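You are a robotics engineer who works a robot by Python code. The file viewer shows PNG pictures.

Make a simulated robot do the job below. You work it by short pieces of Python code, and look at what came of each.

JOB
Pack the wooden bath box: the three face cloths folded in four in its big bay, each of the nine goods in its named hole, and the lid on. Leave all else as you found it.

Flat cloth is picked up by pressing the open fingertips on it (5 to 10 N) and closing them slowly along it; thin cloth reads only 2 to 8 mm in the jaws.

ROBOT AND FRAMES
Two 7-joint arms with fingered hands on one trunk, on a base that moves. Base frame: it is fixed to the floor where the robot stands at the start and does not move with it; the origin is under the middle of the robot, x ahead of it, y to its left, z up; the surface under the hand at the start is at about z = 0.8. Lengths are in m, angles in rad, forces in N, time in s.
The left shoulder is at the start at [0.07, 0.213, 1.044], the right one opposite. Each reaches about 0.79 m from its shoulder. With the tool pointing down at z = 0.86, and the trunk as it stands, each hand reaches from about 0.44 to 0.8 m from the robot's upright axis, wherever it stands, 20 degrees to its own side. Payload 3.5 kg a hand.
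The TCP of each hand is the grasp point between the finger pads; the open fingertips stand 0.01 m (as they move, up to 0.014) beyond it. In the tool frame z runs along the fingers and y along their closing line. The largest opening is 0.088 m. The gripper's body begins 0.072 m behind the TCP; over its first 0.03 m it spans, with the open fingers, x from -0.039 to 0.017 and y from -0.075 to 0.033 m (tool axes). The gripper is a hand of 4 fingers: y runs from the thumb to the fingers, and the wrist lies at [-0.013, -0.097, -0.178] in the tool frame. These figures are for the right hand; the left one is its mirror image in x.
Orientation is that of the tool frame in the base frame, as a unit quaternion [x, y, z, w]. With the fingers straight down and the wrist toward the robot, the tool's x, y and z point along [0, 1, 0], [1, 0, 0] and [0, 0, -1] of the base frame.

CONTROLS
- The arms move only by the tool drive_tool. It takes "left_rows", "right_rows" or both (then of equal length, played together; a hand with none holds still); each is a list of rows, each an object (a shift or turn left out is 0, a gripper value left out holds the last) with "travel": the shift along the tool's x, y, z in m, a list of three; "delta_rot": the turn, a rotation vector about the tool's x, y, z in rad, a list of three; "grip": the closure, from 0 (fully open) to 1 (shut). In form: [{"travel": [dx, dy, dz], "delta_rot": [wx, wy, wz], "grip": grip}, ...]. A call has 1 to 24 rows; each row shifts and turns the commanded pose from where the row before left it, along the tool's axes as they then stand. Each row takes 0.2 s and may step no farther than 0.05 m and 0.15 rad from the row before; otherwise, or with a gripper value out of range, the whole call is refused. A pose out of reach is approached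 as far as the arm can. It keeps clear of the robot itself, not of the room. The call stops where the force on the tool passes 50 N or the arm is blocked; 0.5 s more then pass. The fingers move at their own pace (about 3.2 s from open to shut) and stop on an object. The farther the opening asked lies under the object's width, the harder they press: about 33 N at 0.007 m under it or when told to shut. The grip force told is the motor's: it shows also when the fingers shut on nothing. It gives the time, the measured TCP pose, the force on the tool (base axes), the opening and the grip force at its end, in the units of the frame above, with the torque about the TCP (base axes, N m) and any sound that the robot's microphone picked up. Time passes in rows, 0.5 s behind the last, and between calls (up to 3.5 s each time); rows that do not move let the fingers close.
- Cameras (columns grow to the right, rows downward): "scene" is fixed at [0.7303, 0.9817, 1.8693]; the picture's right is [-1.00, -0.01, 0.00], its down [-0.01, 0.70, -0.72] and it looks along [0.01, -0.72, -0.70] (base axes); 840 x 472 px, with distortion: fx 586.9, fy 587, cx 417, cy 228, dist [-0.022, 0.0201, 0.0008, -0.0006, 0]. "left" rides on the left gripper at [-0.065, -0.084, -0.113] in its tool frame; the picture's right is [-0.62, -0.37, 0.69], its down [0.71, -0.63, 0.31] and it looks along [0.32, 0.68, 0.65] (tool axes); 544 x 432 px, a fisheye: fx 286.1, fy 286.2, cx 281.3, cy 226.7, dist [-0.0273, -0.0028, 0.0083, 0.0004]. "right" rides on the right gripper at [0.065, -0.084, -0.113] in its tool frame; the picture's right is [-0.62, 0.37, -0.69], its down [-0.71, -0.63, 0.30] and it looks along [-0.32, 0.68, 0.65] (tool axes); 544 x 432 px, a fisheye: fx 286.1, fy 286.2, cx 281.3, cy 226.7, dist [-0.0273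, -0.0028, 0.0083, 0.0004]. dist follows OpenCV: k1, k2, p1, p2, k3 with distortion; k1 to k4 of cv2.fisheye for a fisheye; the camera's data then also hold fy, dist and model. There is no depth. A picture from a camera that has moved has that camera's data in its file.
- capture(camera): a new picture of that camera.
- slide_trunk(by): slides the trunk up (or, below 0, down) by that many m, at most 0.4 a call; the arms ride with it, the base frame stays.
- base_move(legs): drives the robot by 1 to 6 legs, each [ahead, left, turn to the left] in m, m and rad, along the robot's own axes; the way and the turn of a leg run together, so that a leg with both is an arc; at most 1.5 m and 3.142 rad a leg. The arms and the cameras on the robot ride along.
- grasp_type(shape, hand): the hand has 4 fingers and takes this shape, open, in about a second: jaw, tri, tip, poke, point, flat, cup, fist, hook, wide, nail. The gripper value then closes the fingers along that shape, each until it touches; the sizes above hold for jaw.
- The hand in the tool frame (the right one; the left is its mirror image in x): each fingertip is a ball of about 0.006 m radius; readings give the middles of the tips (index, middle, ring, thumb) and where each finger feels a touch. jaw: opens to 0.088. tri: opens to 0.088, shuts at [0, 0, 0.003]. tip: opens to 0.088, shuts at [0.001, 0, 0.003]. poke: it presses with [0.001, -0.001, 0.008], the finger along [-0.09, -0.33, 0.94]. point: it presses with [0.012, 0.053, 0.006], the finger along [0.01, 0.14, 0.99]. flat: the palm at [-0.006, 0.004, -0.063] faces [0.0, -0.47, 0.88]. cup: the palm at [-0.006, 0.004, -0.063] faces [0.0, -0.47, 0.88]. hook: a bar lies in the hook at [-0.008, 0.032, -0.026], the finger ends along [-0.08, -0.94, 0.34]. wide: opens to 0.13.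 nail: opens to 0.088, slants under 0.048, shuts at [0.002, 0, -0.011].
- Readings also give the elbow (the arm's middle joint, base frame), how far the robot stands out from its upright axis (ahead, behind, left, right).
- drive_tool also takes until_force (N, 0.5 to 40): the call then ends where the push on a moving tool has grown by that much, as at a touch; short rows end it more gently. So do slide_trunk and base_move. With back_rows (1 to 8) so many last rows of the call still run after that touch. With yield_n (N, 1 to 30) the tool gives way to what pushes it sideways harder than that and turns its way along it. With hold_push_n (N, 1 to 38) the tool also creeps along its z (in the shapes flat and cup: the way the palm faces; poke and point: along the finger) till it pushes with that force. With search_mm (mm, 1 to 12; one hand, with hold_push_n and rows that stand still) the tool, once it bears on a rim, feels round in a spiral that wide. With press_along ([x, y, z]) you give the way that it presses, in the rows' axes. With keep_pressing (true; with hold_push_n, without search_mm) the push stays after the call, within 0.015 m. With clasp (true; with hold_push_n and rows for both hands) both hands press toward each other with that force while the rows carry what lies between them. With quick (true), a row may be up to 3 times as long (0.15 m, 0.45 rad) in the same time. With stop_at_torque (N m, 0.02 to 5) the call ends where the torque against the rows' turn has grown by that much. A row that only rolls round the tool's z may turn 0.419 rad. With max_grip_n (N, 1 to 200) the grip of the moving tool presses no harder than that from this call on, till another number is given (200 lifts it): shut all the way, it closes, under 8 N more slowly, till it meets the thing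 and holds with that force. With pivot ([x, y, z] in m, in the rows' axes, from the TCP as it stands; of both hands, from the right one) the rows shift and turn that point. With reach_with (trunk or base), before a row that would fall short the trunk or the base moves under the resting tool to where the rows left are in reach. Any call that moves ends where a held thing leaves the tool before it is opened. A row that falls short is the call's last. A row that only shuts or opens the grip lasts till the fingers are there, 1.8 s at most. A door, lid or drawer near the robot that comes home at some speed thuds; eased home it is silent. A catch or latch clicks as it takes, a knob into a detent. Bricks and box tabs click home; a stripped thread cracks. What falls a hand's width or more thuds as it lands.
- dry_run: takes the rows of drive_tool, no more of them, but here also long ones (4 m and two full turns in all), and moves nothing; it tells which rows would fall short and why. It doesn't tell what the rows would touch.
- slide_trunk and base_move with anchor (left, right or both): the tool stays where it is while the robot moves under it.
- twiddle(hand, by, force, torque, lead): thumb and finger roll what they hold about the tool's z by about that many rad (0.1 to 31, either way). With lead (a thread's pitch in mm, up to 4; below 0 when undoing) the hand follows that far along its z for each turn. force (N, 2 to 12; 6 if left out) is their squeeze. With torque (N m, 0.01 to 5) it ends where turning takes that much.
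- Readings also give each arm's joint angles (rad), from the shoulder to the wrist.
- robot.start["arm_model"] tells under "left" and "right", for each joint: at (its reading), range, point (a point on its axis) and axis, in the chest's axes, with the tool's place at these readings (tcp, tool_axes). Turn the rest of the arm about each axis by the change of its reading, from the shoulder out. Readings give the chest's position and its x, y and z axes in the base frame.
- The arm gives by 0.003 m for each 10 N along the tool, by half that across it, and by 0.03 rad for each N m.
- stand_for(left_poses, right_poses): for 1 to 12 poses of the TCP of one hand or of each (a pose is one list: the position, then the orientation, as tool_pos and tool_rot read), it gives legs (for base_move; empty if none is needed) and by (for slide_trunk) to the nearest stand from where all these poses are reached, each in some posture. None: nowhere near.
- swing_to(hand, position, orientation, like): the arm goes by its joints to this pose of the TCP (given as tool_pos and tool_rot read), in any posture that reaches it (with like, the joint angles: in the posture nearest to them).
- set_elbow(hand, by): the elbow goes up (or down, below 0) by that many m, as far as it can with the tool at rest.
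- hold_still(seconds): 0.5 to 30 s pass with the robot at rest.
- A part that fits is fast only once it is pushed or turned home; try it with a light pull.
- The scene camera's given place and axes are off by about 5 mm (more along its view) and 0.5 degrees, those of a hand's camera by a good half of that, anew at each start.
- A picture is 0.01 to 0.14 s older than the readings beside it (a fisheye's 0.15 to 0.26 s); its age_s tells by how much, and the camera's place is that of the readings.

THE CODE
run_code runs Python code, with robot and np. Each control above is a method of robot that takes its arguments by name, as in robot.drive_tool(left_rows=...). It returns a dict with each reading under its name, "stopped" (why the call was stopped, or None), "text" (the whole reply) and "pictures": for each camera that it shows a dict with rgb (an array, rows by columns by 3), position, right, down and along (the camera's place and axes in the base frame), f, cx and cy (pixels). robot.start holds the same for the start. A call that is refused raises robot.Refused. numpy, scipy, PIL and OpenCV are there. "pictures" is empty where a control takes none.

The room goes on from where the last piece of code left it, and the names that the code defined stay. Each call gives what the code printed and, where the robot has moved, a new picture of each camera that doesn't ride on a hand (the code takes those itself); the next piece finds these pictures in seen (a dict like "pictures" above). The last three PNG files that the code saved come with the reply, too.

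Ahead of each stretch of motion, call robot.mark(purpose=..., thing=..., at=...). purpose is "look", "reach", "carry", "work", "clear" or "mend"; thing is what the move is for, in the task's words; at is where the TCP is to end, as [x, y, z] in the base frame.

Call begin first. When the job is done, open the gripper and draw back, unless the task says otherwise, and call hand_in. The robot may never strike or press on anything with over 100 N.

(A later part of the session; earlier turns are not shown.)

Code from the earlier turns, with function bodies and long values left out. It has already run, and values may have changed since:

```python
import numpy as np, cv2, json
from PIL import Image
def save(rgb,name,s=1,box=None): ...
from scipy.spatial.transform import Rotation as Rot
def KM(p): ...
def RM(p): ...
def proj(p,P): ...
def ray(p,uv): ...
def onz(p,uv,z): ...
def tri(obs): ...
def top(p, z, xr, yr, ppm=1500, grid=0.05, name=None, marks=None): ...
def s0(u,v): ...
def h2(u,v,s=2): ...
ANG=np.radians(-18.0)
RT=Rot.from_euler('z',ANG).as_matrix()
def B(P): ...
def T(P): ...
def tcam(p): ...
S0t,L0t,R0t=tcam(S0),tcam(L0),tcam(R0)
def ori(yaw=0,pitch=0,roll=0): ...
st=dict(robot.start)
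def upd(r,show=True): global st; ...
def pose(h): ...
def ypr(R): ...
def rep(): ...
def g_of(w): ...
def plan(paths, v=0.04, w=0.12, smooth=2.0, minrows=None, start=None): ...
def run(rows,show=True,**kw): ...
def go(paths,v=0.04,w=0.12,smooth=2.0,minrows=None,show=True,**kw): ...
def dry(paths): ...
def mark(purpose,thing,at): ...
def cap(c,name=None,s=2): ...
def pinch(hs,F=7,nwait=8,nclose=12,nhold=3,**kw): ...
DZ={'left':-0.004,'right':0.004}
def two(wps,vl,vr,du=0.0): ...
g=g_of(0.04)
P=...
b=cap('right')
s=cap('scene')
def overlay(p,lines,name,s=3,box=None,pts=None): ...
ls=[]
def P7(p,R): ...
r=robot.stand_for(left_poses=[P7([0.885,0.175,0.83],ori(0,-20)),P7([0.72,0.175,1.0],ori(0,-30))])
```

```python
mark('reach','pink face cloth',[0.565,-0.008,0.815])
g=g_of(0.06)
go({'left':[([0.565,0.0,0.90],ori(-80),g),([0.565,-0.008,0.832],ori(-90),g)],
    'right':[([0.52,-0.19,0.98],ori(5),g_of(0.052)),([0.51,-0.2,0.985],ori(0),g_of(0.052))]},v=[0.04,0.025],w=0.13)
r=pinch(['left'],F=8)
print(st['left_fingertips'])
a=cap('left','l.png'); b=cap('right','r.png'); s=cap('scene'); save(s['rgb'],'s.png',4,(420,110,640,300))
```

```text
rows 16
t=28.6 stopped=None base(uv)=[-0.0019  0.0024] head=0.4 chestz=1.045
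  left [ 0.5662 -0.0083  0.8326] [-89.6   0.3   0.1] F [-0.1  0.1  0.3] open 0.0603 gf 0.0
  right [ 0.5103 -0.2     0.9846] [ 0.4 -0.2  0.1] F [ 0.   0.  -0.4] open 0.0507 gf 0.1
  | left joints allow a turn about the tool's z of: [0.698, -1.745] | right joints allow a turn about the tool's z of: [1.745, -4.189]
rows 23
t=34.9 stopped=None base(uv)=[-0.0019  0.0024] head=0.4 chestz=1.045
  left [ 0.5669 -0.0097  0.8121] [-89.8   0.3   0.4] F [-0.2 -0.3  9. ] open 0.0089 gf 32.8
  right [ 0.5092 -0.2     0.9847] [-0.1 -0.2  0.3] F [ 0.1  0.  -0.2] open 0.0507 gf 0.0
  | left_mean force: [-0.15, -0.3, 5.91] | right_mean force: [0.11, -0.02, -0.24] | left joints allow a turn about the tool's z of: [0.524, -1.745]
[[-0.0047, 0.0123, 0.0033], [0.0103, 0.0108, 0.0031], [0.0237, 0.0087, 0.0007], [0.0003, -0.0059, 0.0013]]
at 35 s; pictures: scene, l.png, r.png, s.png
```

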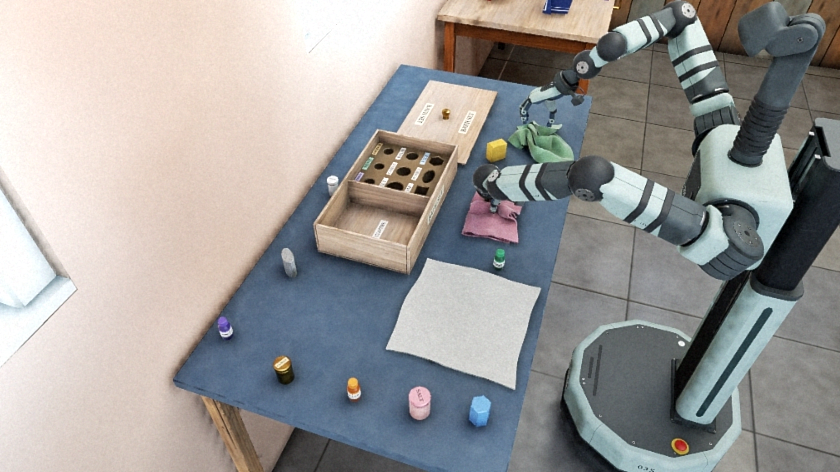

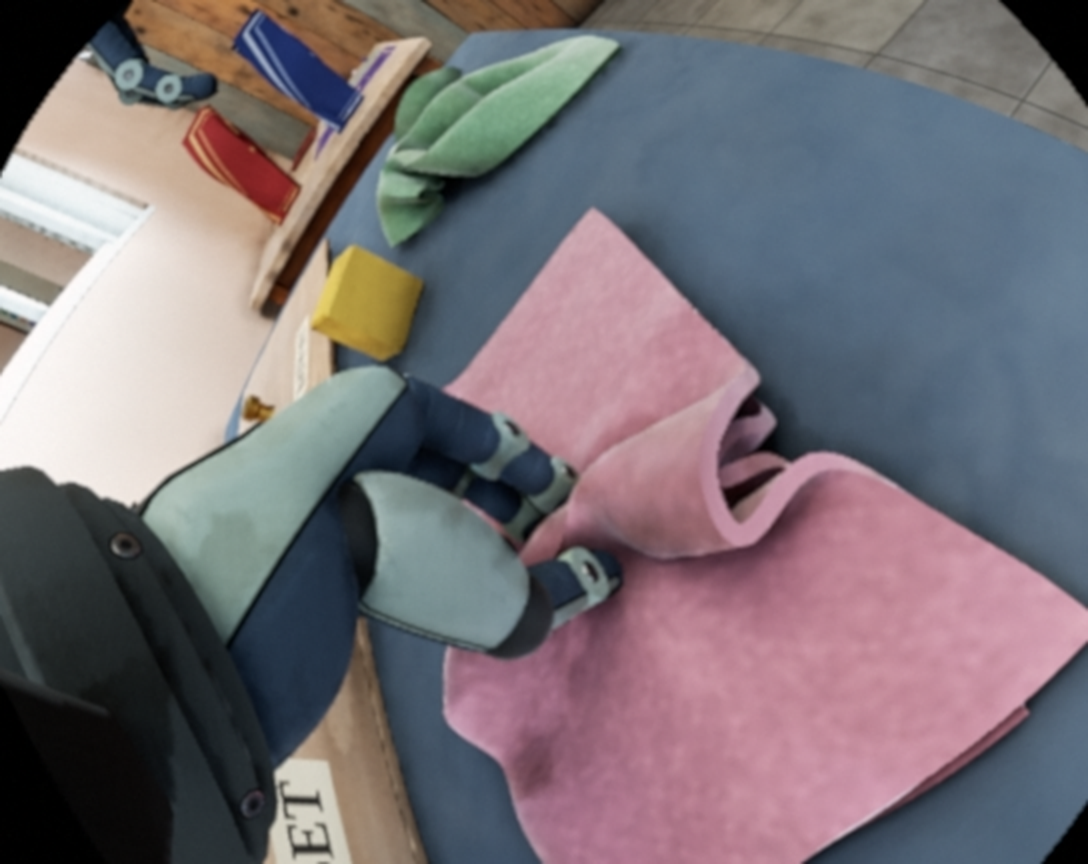

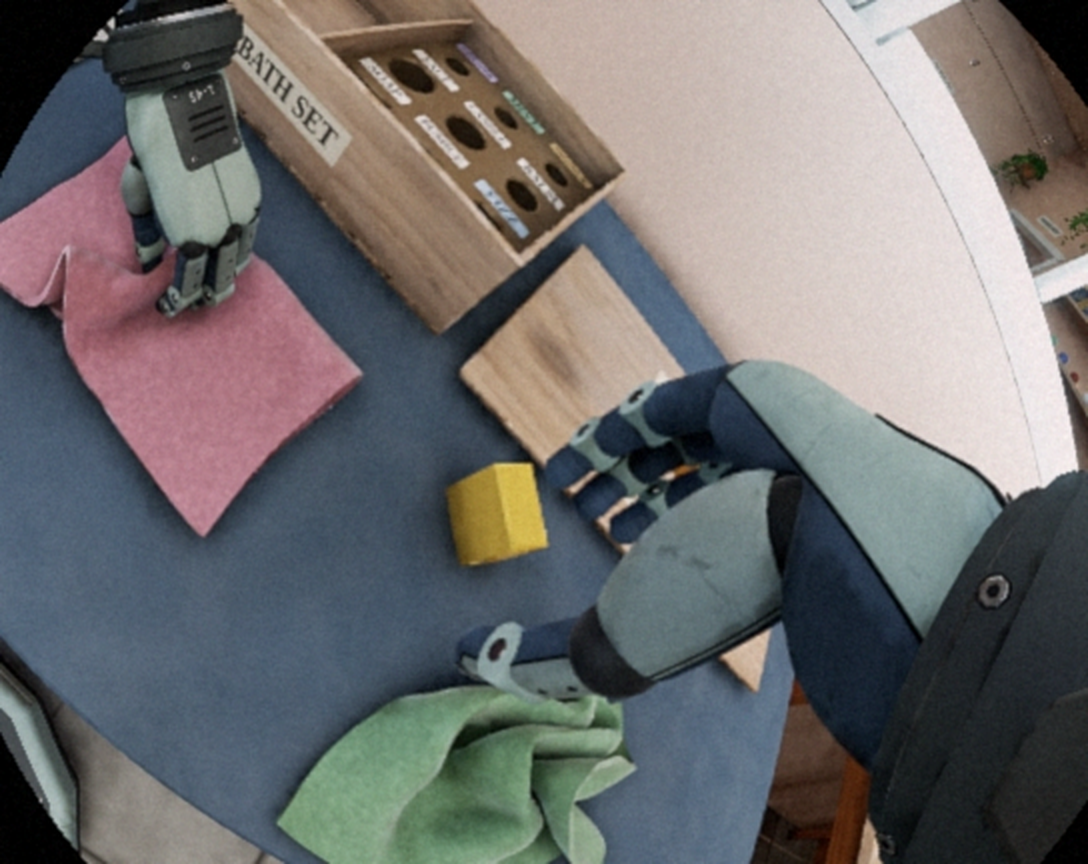

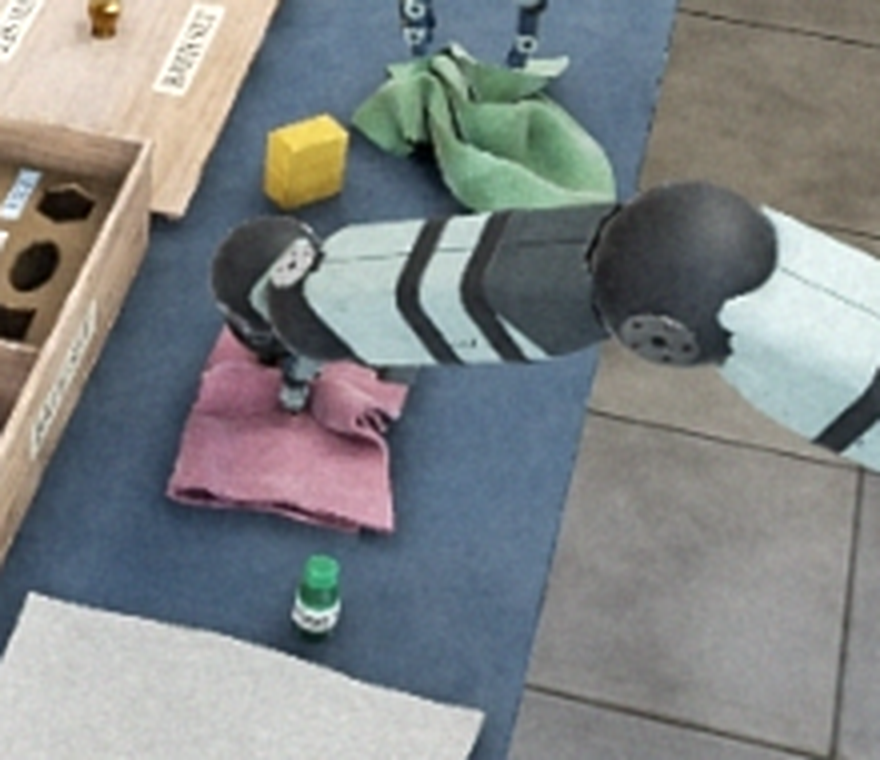

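```python
mark('carry','pink face cloth',[0.54,0.12,1.04])
go({'left':[([0.567,-0.009,0.96],ori(-90)),([0.555,0.03,1.02],ori(-60)),([0.53,0.16,1.04],ori(0,-10))]},v=[0.025,0.03,0.03],w=0.11)
print(st['left_fingertips'])
a=cap('left','l.png'); b=cap('right','r.png'); s=cap('scene'); save(s['rgb'],'s.png',4,(420,110,640,300))
```

```text
rows 23
t=39.8 stopped=None base(uv)=[-0.0019  0.0024] head=0.4 chestz=1.045
  left [0.5303 0.1609 1.0357] [  0.1 -10.3   0.3] F [ 0.1 -0.1 -0.1] open 0.0022 gf 33.0
  right [ 0.5099 -0.1997  0.9848] [-0.1 -0.2  0.3] F [-0.1 -0.  -0.2] open 0.0507 gf 0.1
  | left joints allow a turn about the tool's z of: [1.571, -0.873]
[[-0.0054, 0.0051, 0.0024], [0.008, 0.0101, 0.0043], [0.0233, 0.006, 0.0004], [0.0082, -0.0083, 0.0007]]
at 41 s; pictures: scene, l.png, r.png, s.png
```

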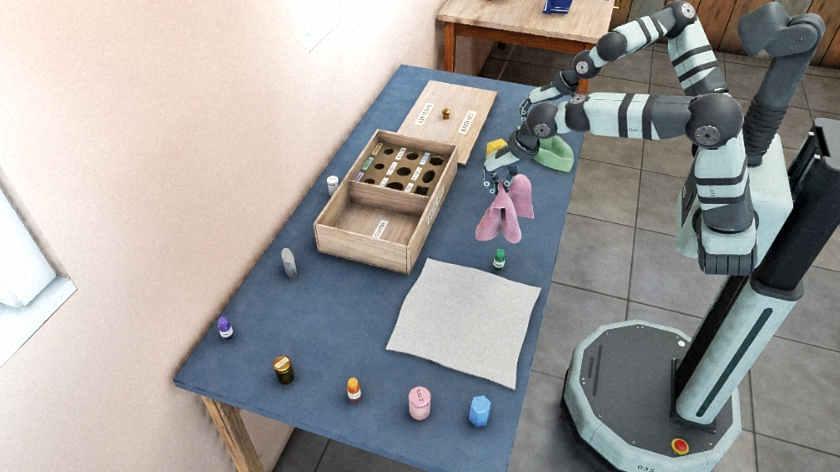

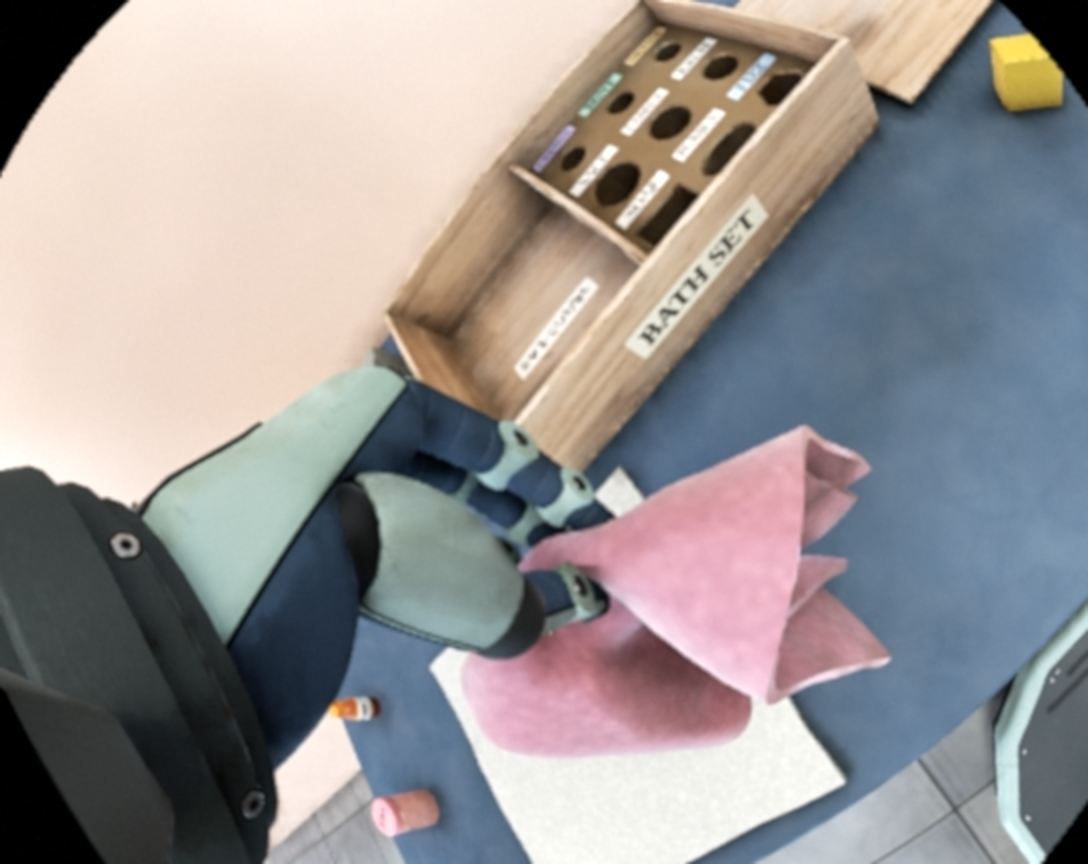

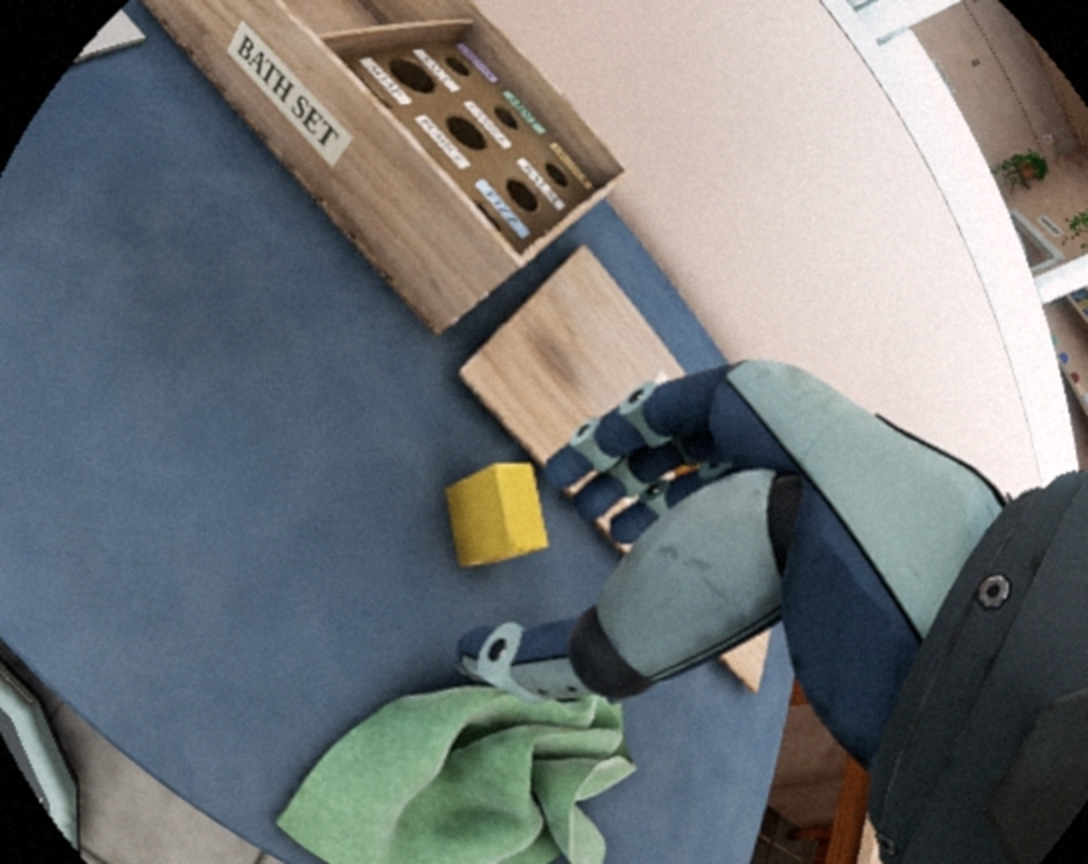

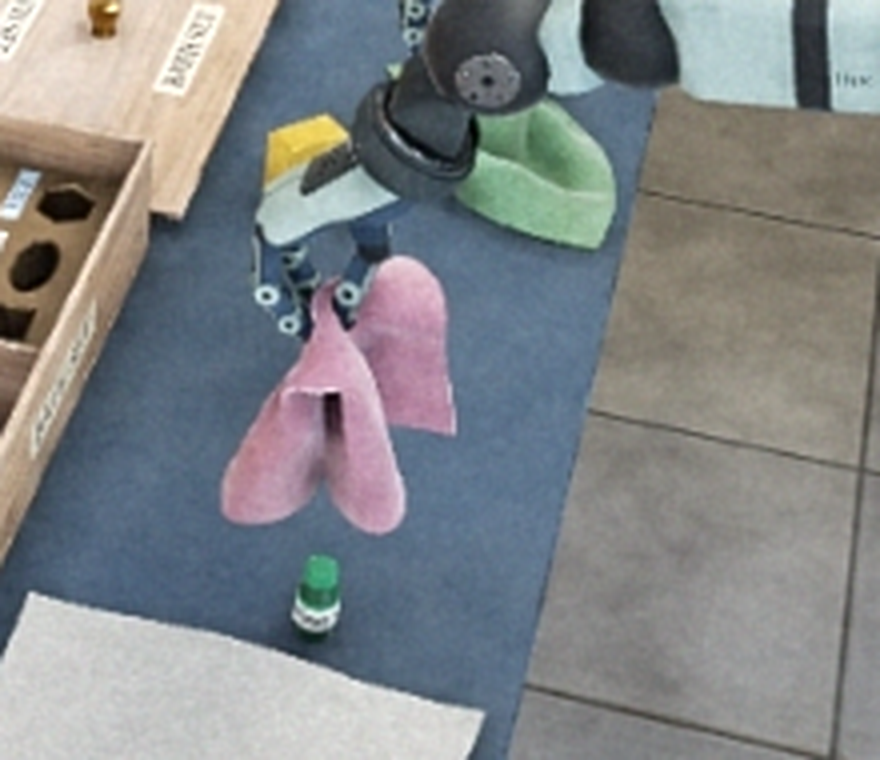

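```python
def sx(u,v,sc=4,o=(420,110)): return (o[0]+(u+.5)/sc-.5,o[1]+(v+.5)/sc-.5)
print('outer near corner',tri([(s,sx(455,433)),(a,h2(890,660))]))
print('near lobe',tri([(s,sx(385,530)),(a,h2(520,750))]))
for n,o in {'rimNR':[(a,h2(848,37)),(b,h2(521,265)),(S0t,s0(738,277))],'rimFR':[(a,h2(645,0)),(b,h2(624,171)),(S0t,s0(547,239))],'rimFL':[(a,h2(386,313)),(S0t,s0(392,466))],
 'divF':[(a,h2(512,168)),(b,h2(472,21))],'divN':[(a,h2(645,260)),(b,h2(322,39))],'botNR':[(a,h2(879,120)),(b,h2(441,334))]}.items(): print(n,*tri(o))
save(a['rgb'],'l.png',4,(220,190,470,400))
top(a,0.893,(0.68,1.0),(-0.2,0.32),2000,name='t.png')
top(S0t,0.893,(0.68,1.0),(-0.2,0.32),2000,name='t2.png')
```

```text
outer near corner (array([0.4549, 0.1327, 0.9397]), [0.00017701798014667147, 0.00017701798014665087])
near lobe (array([0.4925, 0.2646, 0.9856]), [0.019784088483548862, 0.01978408848354893])
rimNR [ 0.716  -0.1414  0.8927] [0.007351027284735171, 0.004706467759998513, 0.0032023618779811777]
rimFR [ 0.9509 -0.1348  0.8918] [0.014096561623797995, 0.006239921525206595, 0.007918112910379268]
rimFL [0.9513 0.2779 0.8906] [0.006893693359372122, 0.006893693359372294]
divF [0.9569 0.0889 0.8713] [0.00998752960123054, 0.009987529601230836]
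divN [0.7409 0.0853 0.8738] [0.007809250245738155, 0.007809250245738155]
botNR [ 0.7262 -0.1455  0.7873] [0.00594755311993425, 0.005947553119934451]
at 41 s; pictures: l.png, t.png, t2.png
```

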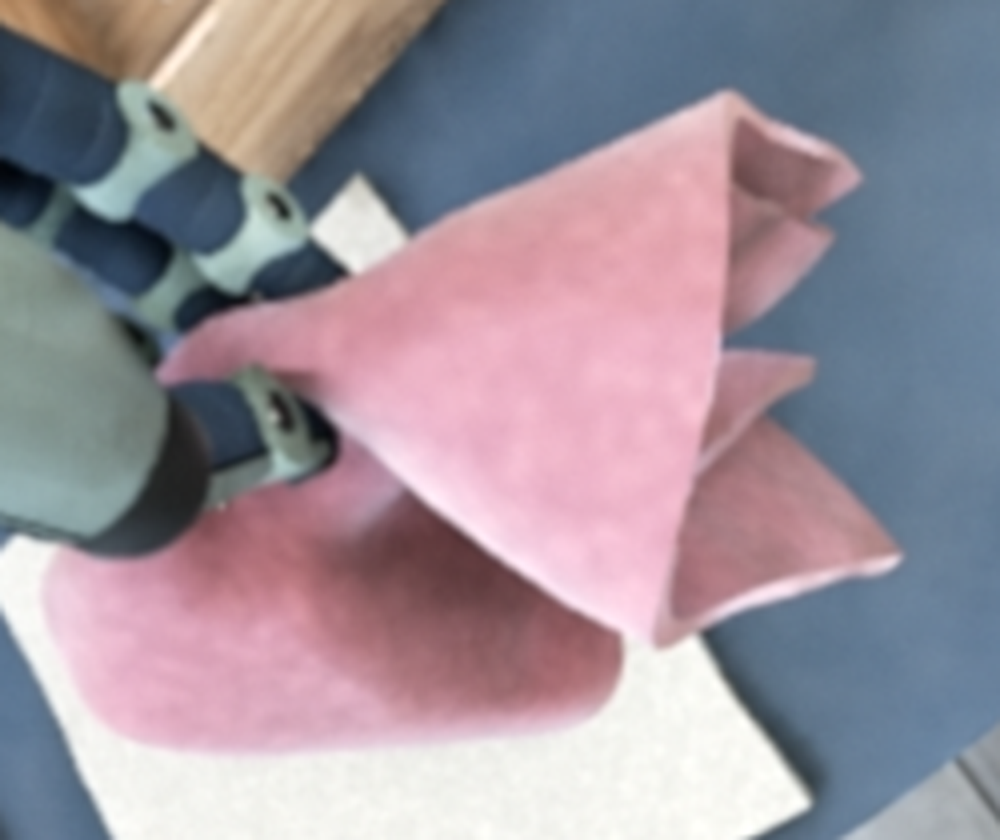

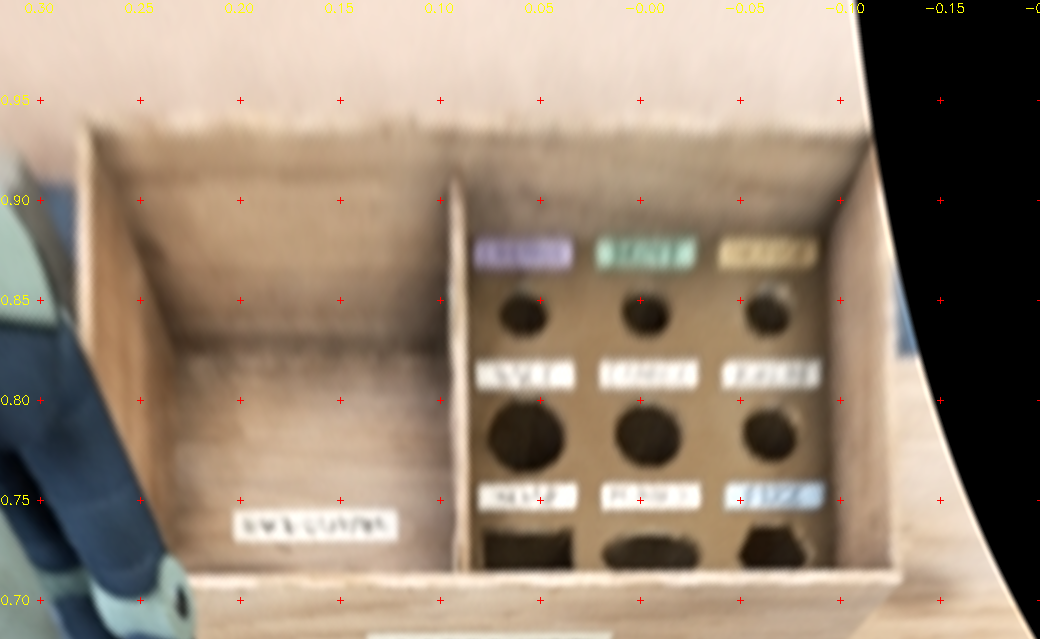

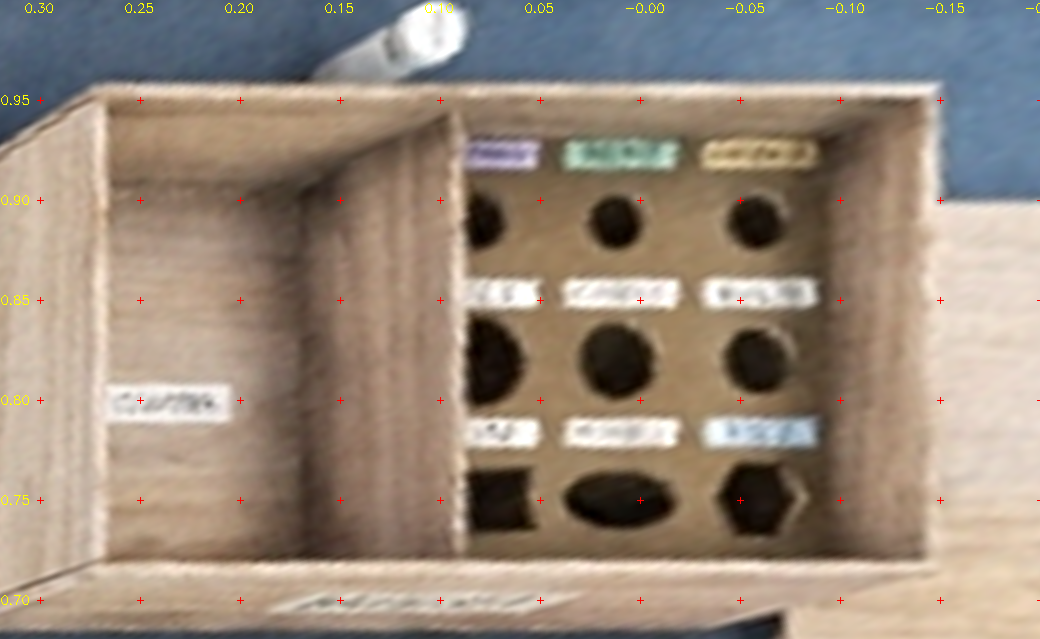

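```python
mark('carry','pink face cloth',[0.68,0.175,1.01])
go({'left':[([0.425,0.173,1.015],ori(0,-28))]},v=0.03)
r=upd(robot.base_move(legs=[[0.255,0,0]]))
a=cap('left','l.png'); b=cap('right','r.png'); s=cap('scene'); save(s['rgb'],'s.png',4,(300,100,560,300))
dry({'left':[([0.76,0.175,0.945],ori(0,-30)),([0.83,0.175,0.875],ori(0,-28)),([0.872,0.175,0.835],ori(0,-22))]})
```

```text
rows 6
t=42.7 stopped=None base(uv)=[-0.0019  0.0024] head=0.4 chestz=1.045
  left [0.425  0.1732 1.0153] [ -0.4 -28.   -0.4] F [ 0.1  0.3 -0.5] open 0.0019 gf 33.4
  right [ 0.5097 -0.1996  0.9849] [-0.1 -0.2  0.3] F [ 0.1  0.  -0.2] open 0.0507 gf 0.1
  | left joints allow a turn about the tool's z of: [1.571, -0.873]
t=45.4 stopped=None base(uv)=[0.2521 0.0013] head=0.2 chestz=1.045
  left [0.6752 0.1742 1.0154] [ -0.3 -27.9  -0.3] F [ 0.2  0.2 -0.4] open 0.0019 gf 32.4
  right [ 0.7604 -0.198   0.9849] [ 0.  -0.2  0.3] F [-0.   0.1 -0.1] open 0.0507 gf 0.0
every row is in reach
left fingertips at the last pose, as now bent (base frame): [[0.885, -0.11, 0.83], [0.893, -0.097, 0.828], [0.895, -0.083, 0.833], [0.877, -0.094, 0.836]]
at 47 s; pictures: scene, l.png, r.png, s.png
```

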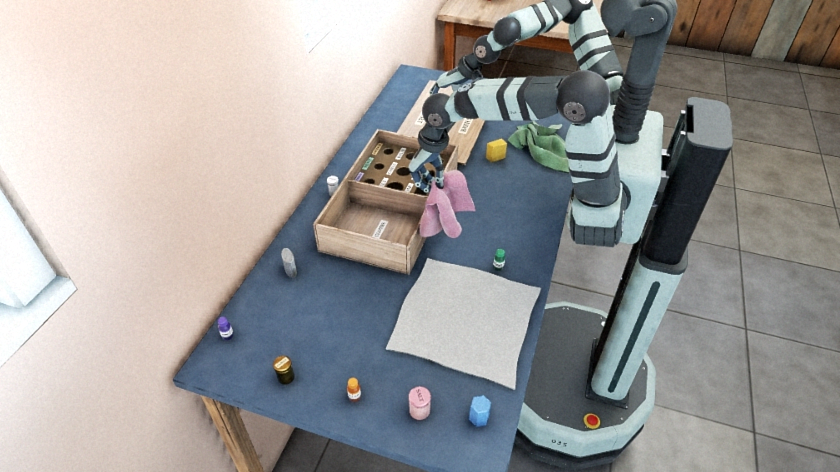

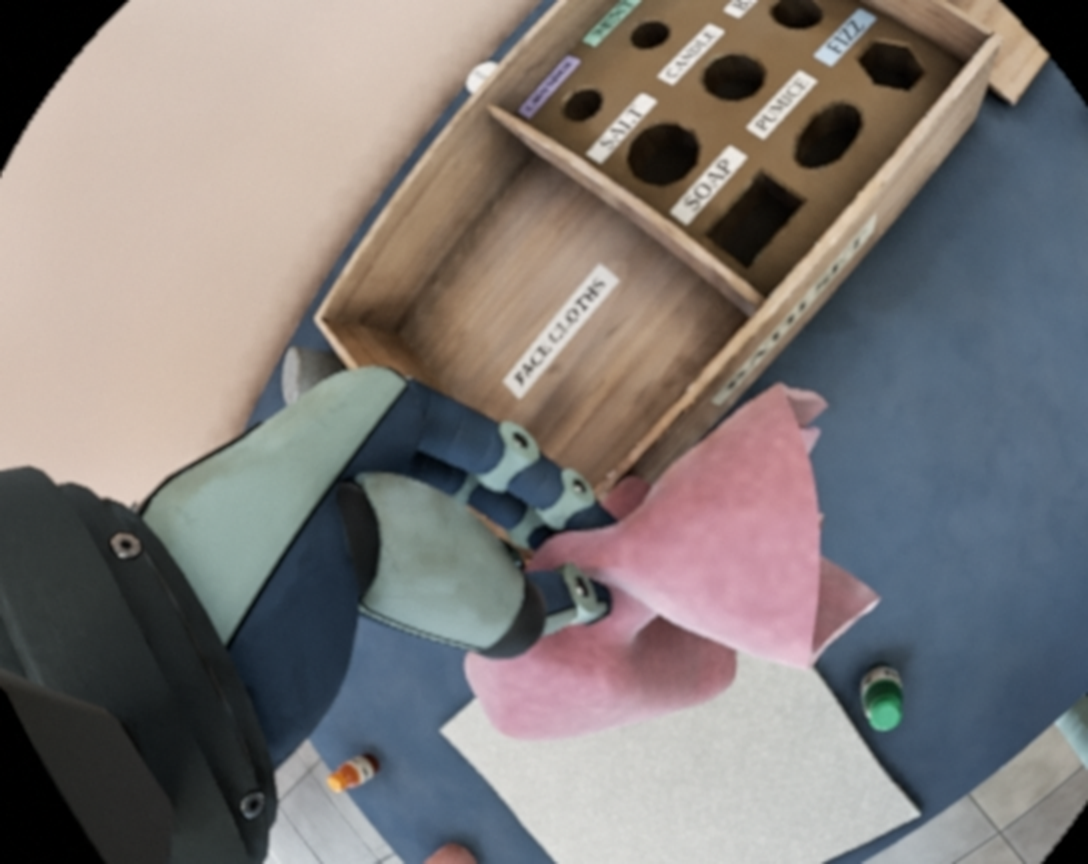

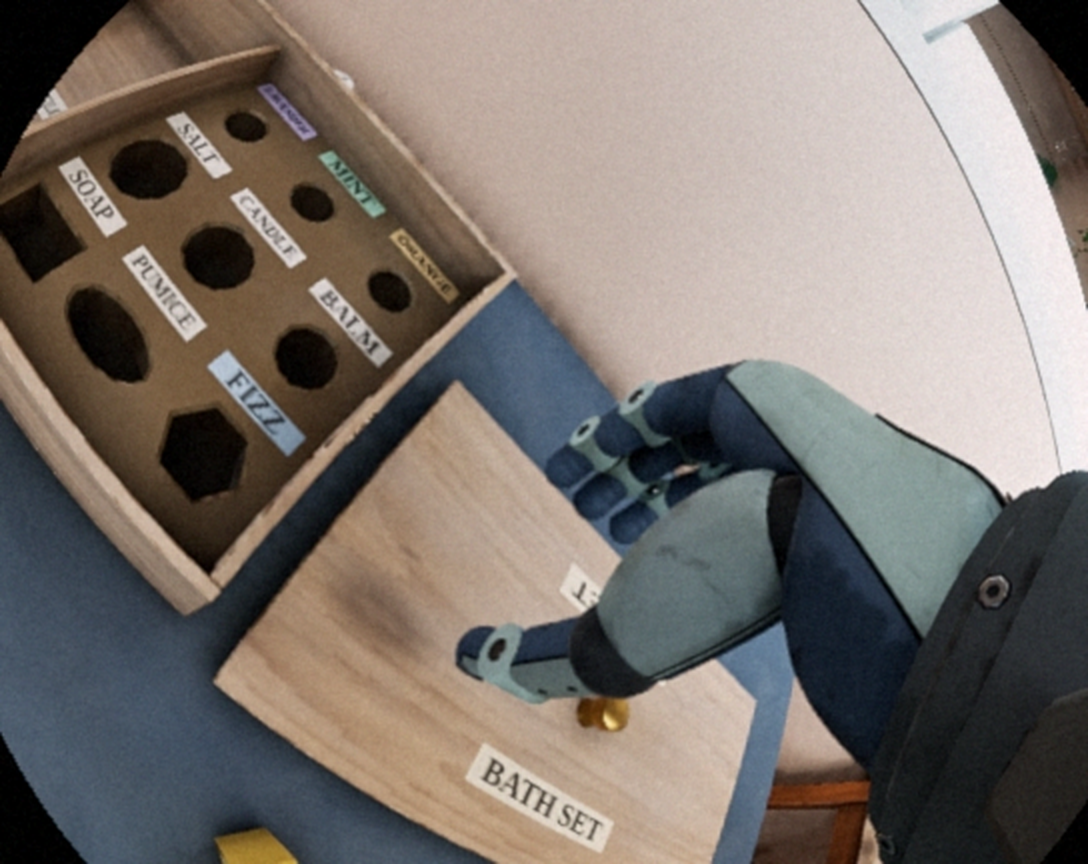

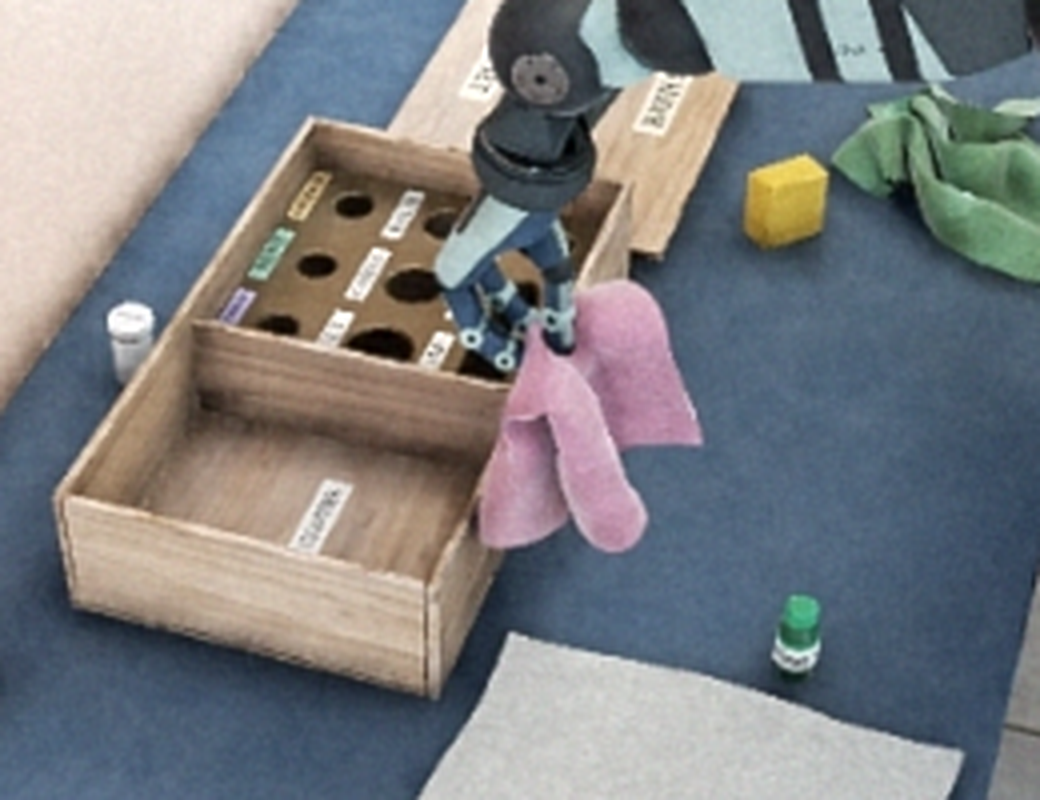

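```python
VIEW_L1,VIEW_R1=a,b
mark('carry','pink face cloth',[0.872,0.175,0.835])
go({'left':[([0.665,0.175,0.965],ori(0,-30)),([0.755,0.175,0.93],ori(0,-30)),([0.825,0.175,0.872],ori(0,-28)),([0.870,0.175,0.836],ori(0,-22))]},v=0.02)
a=cap('left','l.png'); b=cap('right'); s=cap('scene'); save(s['rgb'],'s.png',5,(300,120,480,290))
```

```text
rows 17
t=51.1 stopped=None base(uv)=[0.2521 0.0013] head=0.2 chestz=1.045
  left [0.8703 0.175  0.8353] [ -0.1 -22.1   0.1] F [-0.4  0.4  0. ] open 0.0 gf 33.2
  right [ 0.7608 -0.1981  0.9847] [ 0.  -0.2  0.3] F [ 0.1 -0.1  0. ] open 0.0507 gf 0.1
  | left joints allow a turn about the tool's z of: [1.047, -1.222]
at 51 s; pictures: scene, l.png, s.png
```

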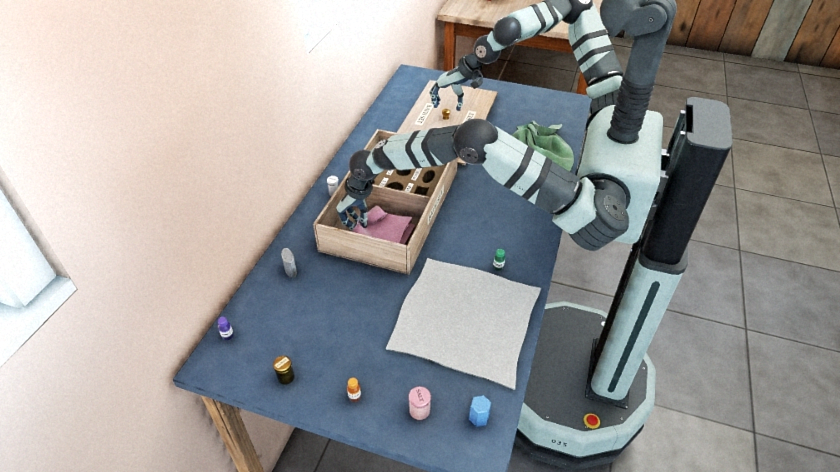

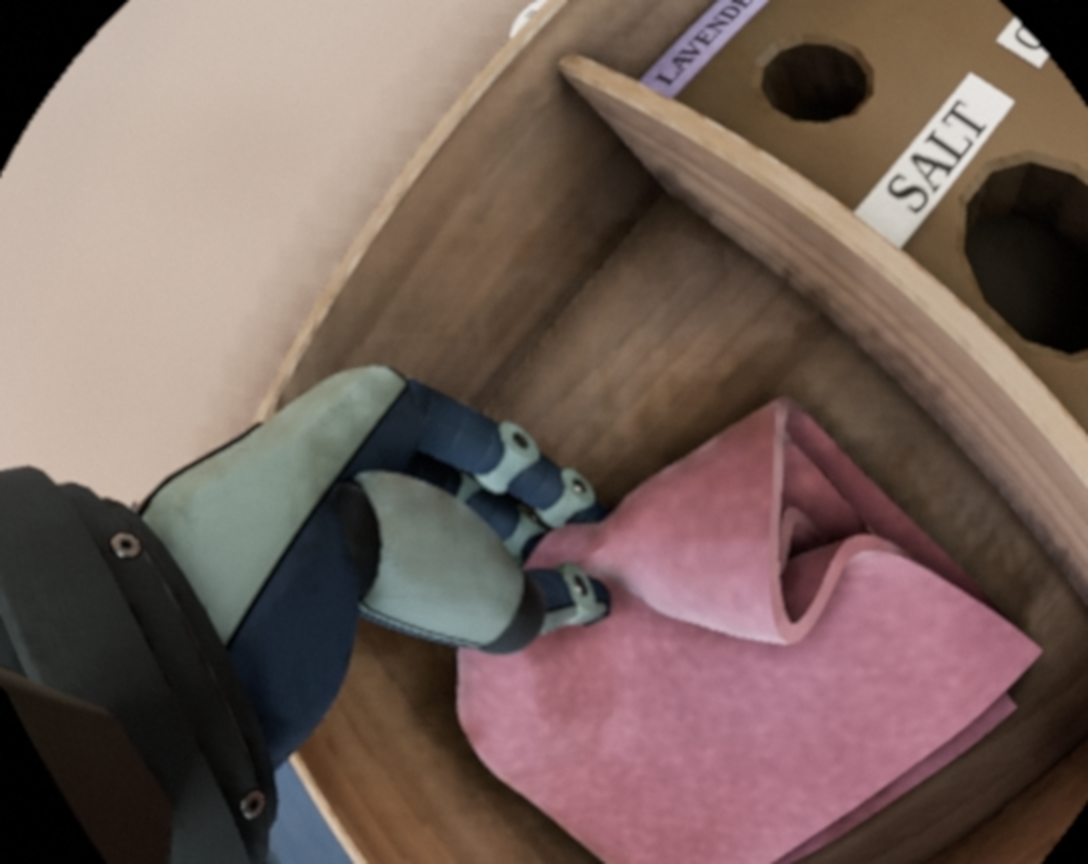

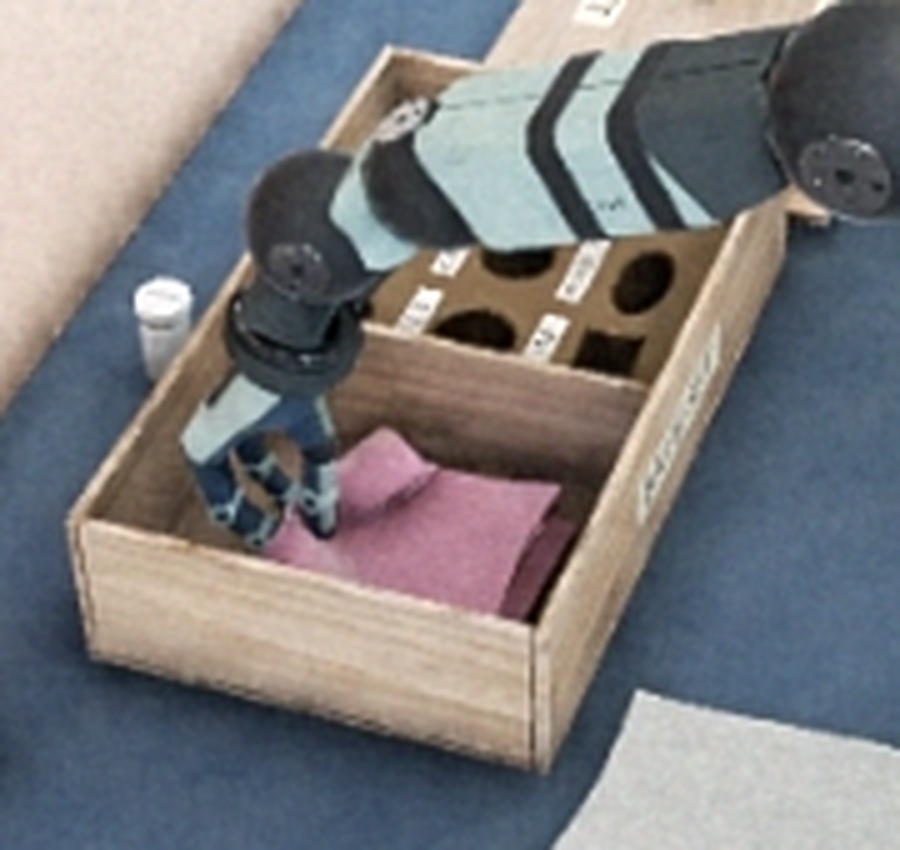

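```python
mark('clear','pink face cloth',[0.80,0.13,0.99])
g=g_of(0.036)
go({'left':[([0.873,0.175,0.836],ori(0,-15),g),([0.878,0.175,0.90],ori(0,-10),g),([0.82,0.15,0.985],ori(0,0),g_of(0.052))]},v=0.03,minrows=[7,2,2],smooth=1.5)
a=cap('left','l.png'); s=cap('scene'); save(s['rgb'],'s.png',5,(300,120,480,290))
top(a,0.82,(0.68,1.0),(0.0,0.32),2500,name='t.png')
```

```text
rows 15
t=54.7 stopped=None base(uv)=[0.2522 0.0013] head=0.2 chestz=1.045
  left [0.8201 0.1496 0.985 ] [ 0.3 -0.  -0.3] F [0. 0. 0.] open 0.05 gf 0.0
  right [ 0.7611 -0.1978  0.9845] [ 0.  -0.4  0.3] F [ 0.2  0.1 -0.1] open 0.0507 gf 0.0
  | left joints allow a turn about the tool's z of: [1.745, -0.873]
at 55 s; pictures: scene, l.png, s.png, t.png
```

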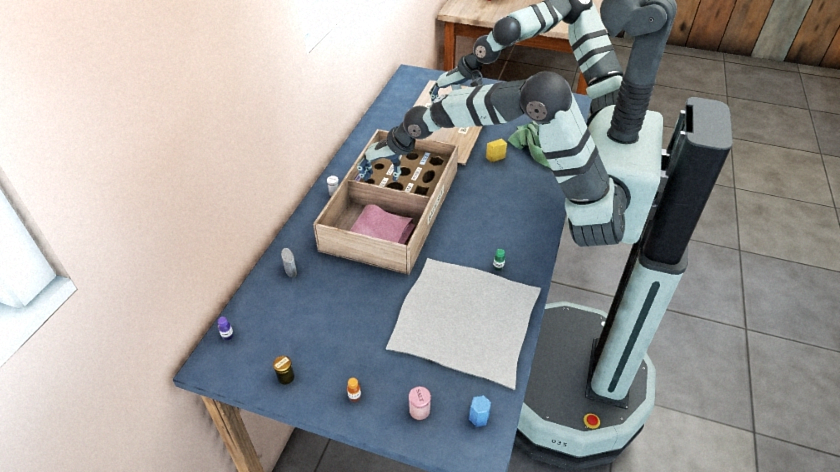

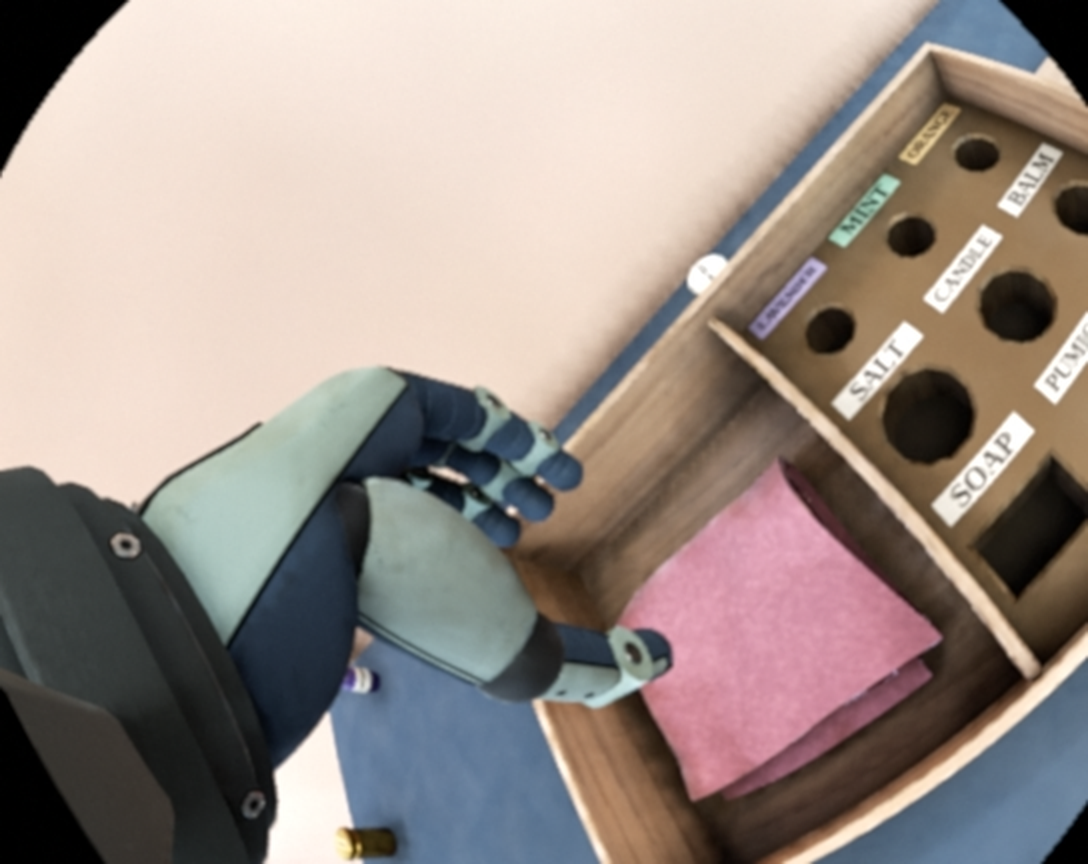

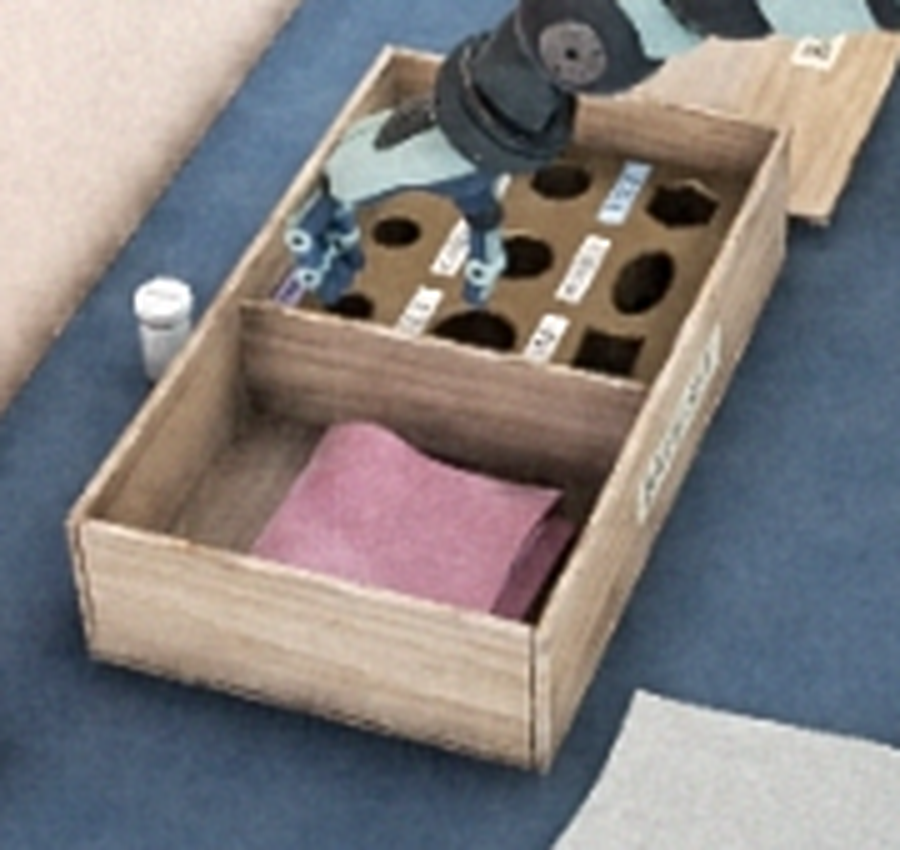

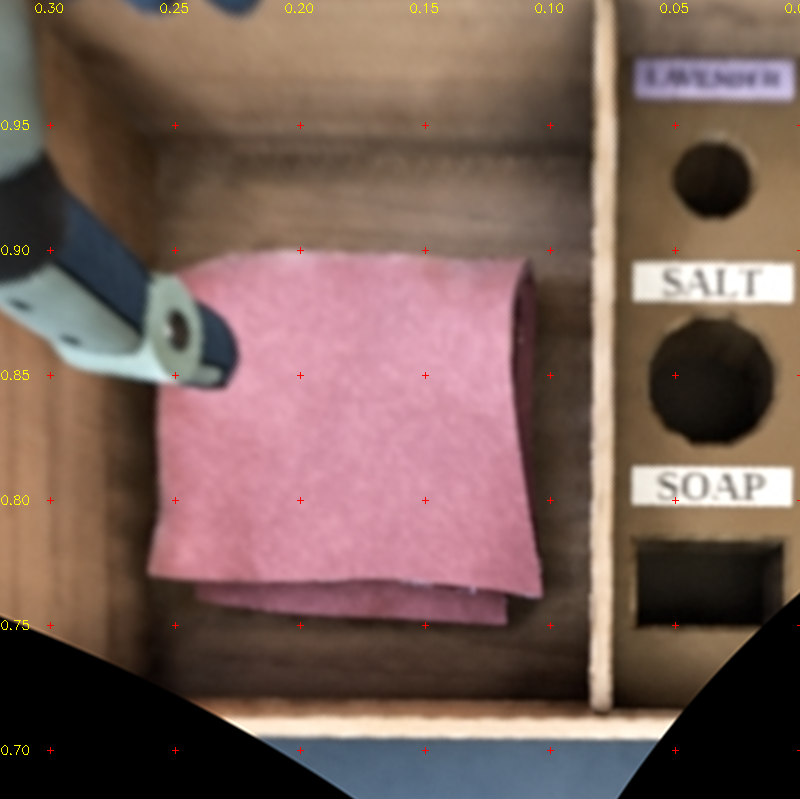

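```python
VIEW_L2=a
def base_to(u,v,head=0.0,show=True,**kw):
    b=st['robot x, y, heading']; d=B([u,v,0])[:2]-np.array(b[:2]); c,s_=np.cos(b[2]),np.sin(b[2])
    dh=float(np.radians(head)+ANG-b[2])
    if abs(dh)<0.012: dh=0.0
    return upd(robot.base_move(legs=[[float(c*d[0]+s_*d[1]),float(-s_*d[0]+c*d[1]),dh]],**kw),show)
mark('reach','white face cloth',[0.60,0.50,0.985])
base_to(0.035,0.356)
a=cap('left'); b=cap('right')
top(a,0.800,(0.35,0.75),(0.12,0.68),1800,name='t1.png');top(b,0.807,(0.35,0.75),(0.12,0.68),1800,name='t2.png')
```

```text
t=57.4 stopped=None base(uv)=[0.0317 0.3551] head=0.2 chestz=1.045
  left [0.603  0.5042 0.9844] [ 0.3 -0.1 -0.2] F [ 0.  -0.1 -0.3] open 0.05 gf 0.1
  right [0.5442 0.1566 0.9834] [ 0.  -0.4  0.3] F [-0.1 -0.3 -0.2] open 0.0507 gf 0.1
at 57 s; pictures: scene, t1.png, t2.png
```

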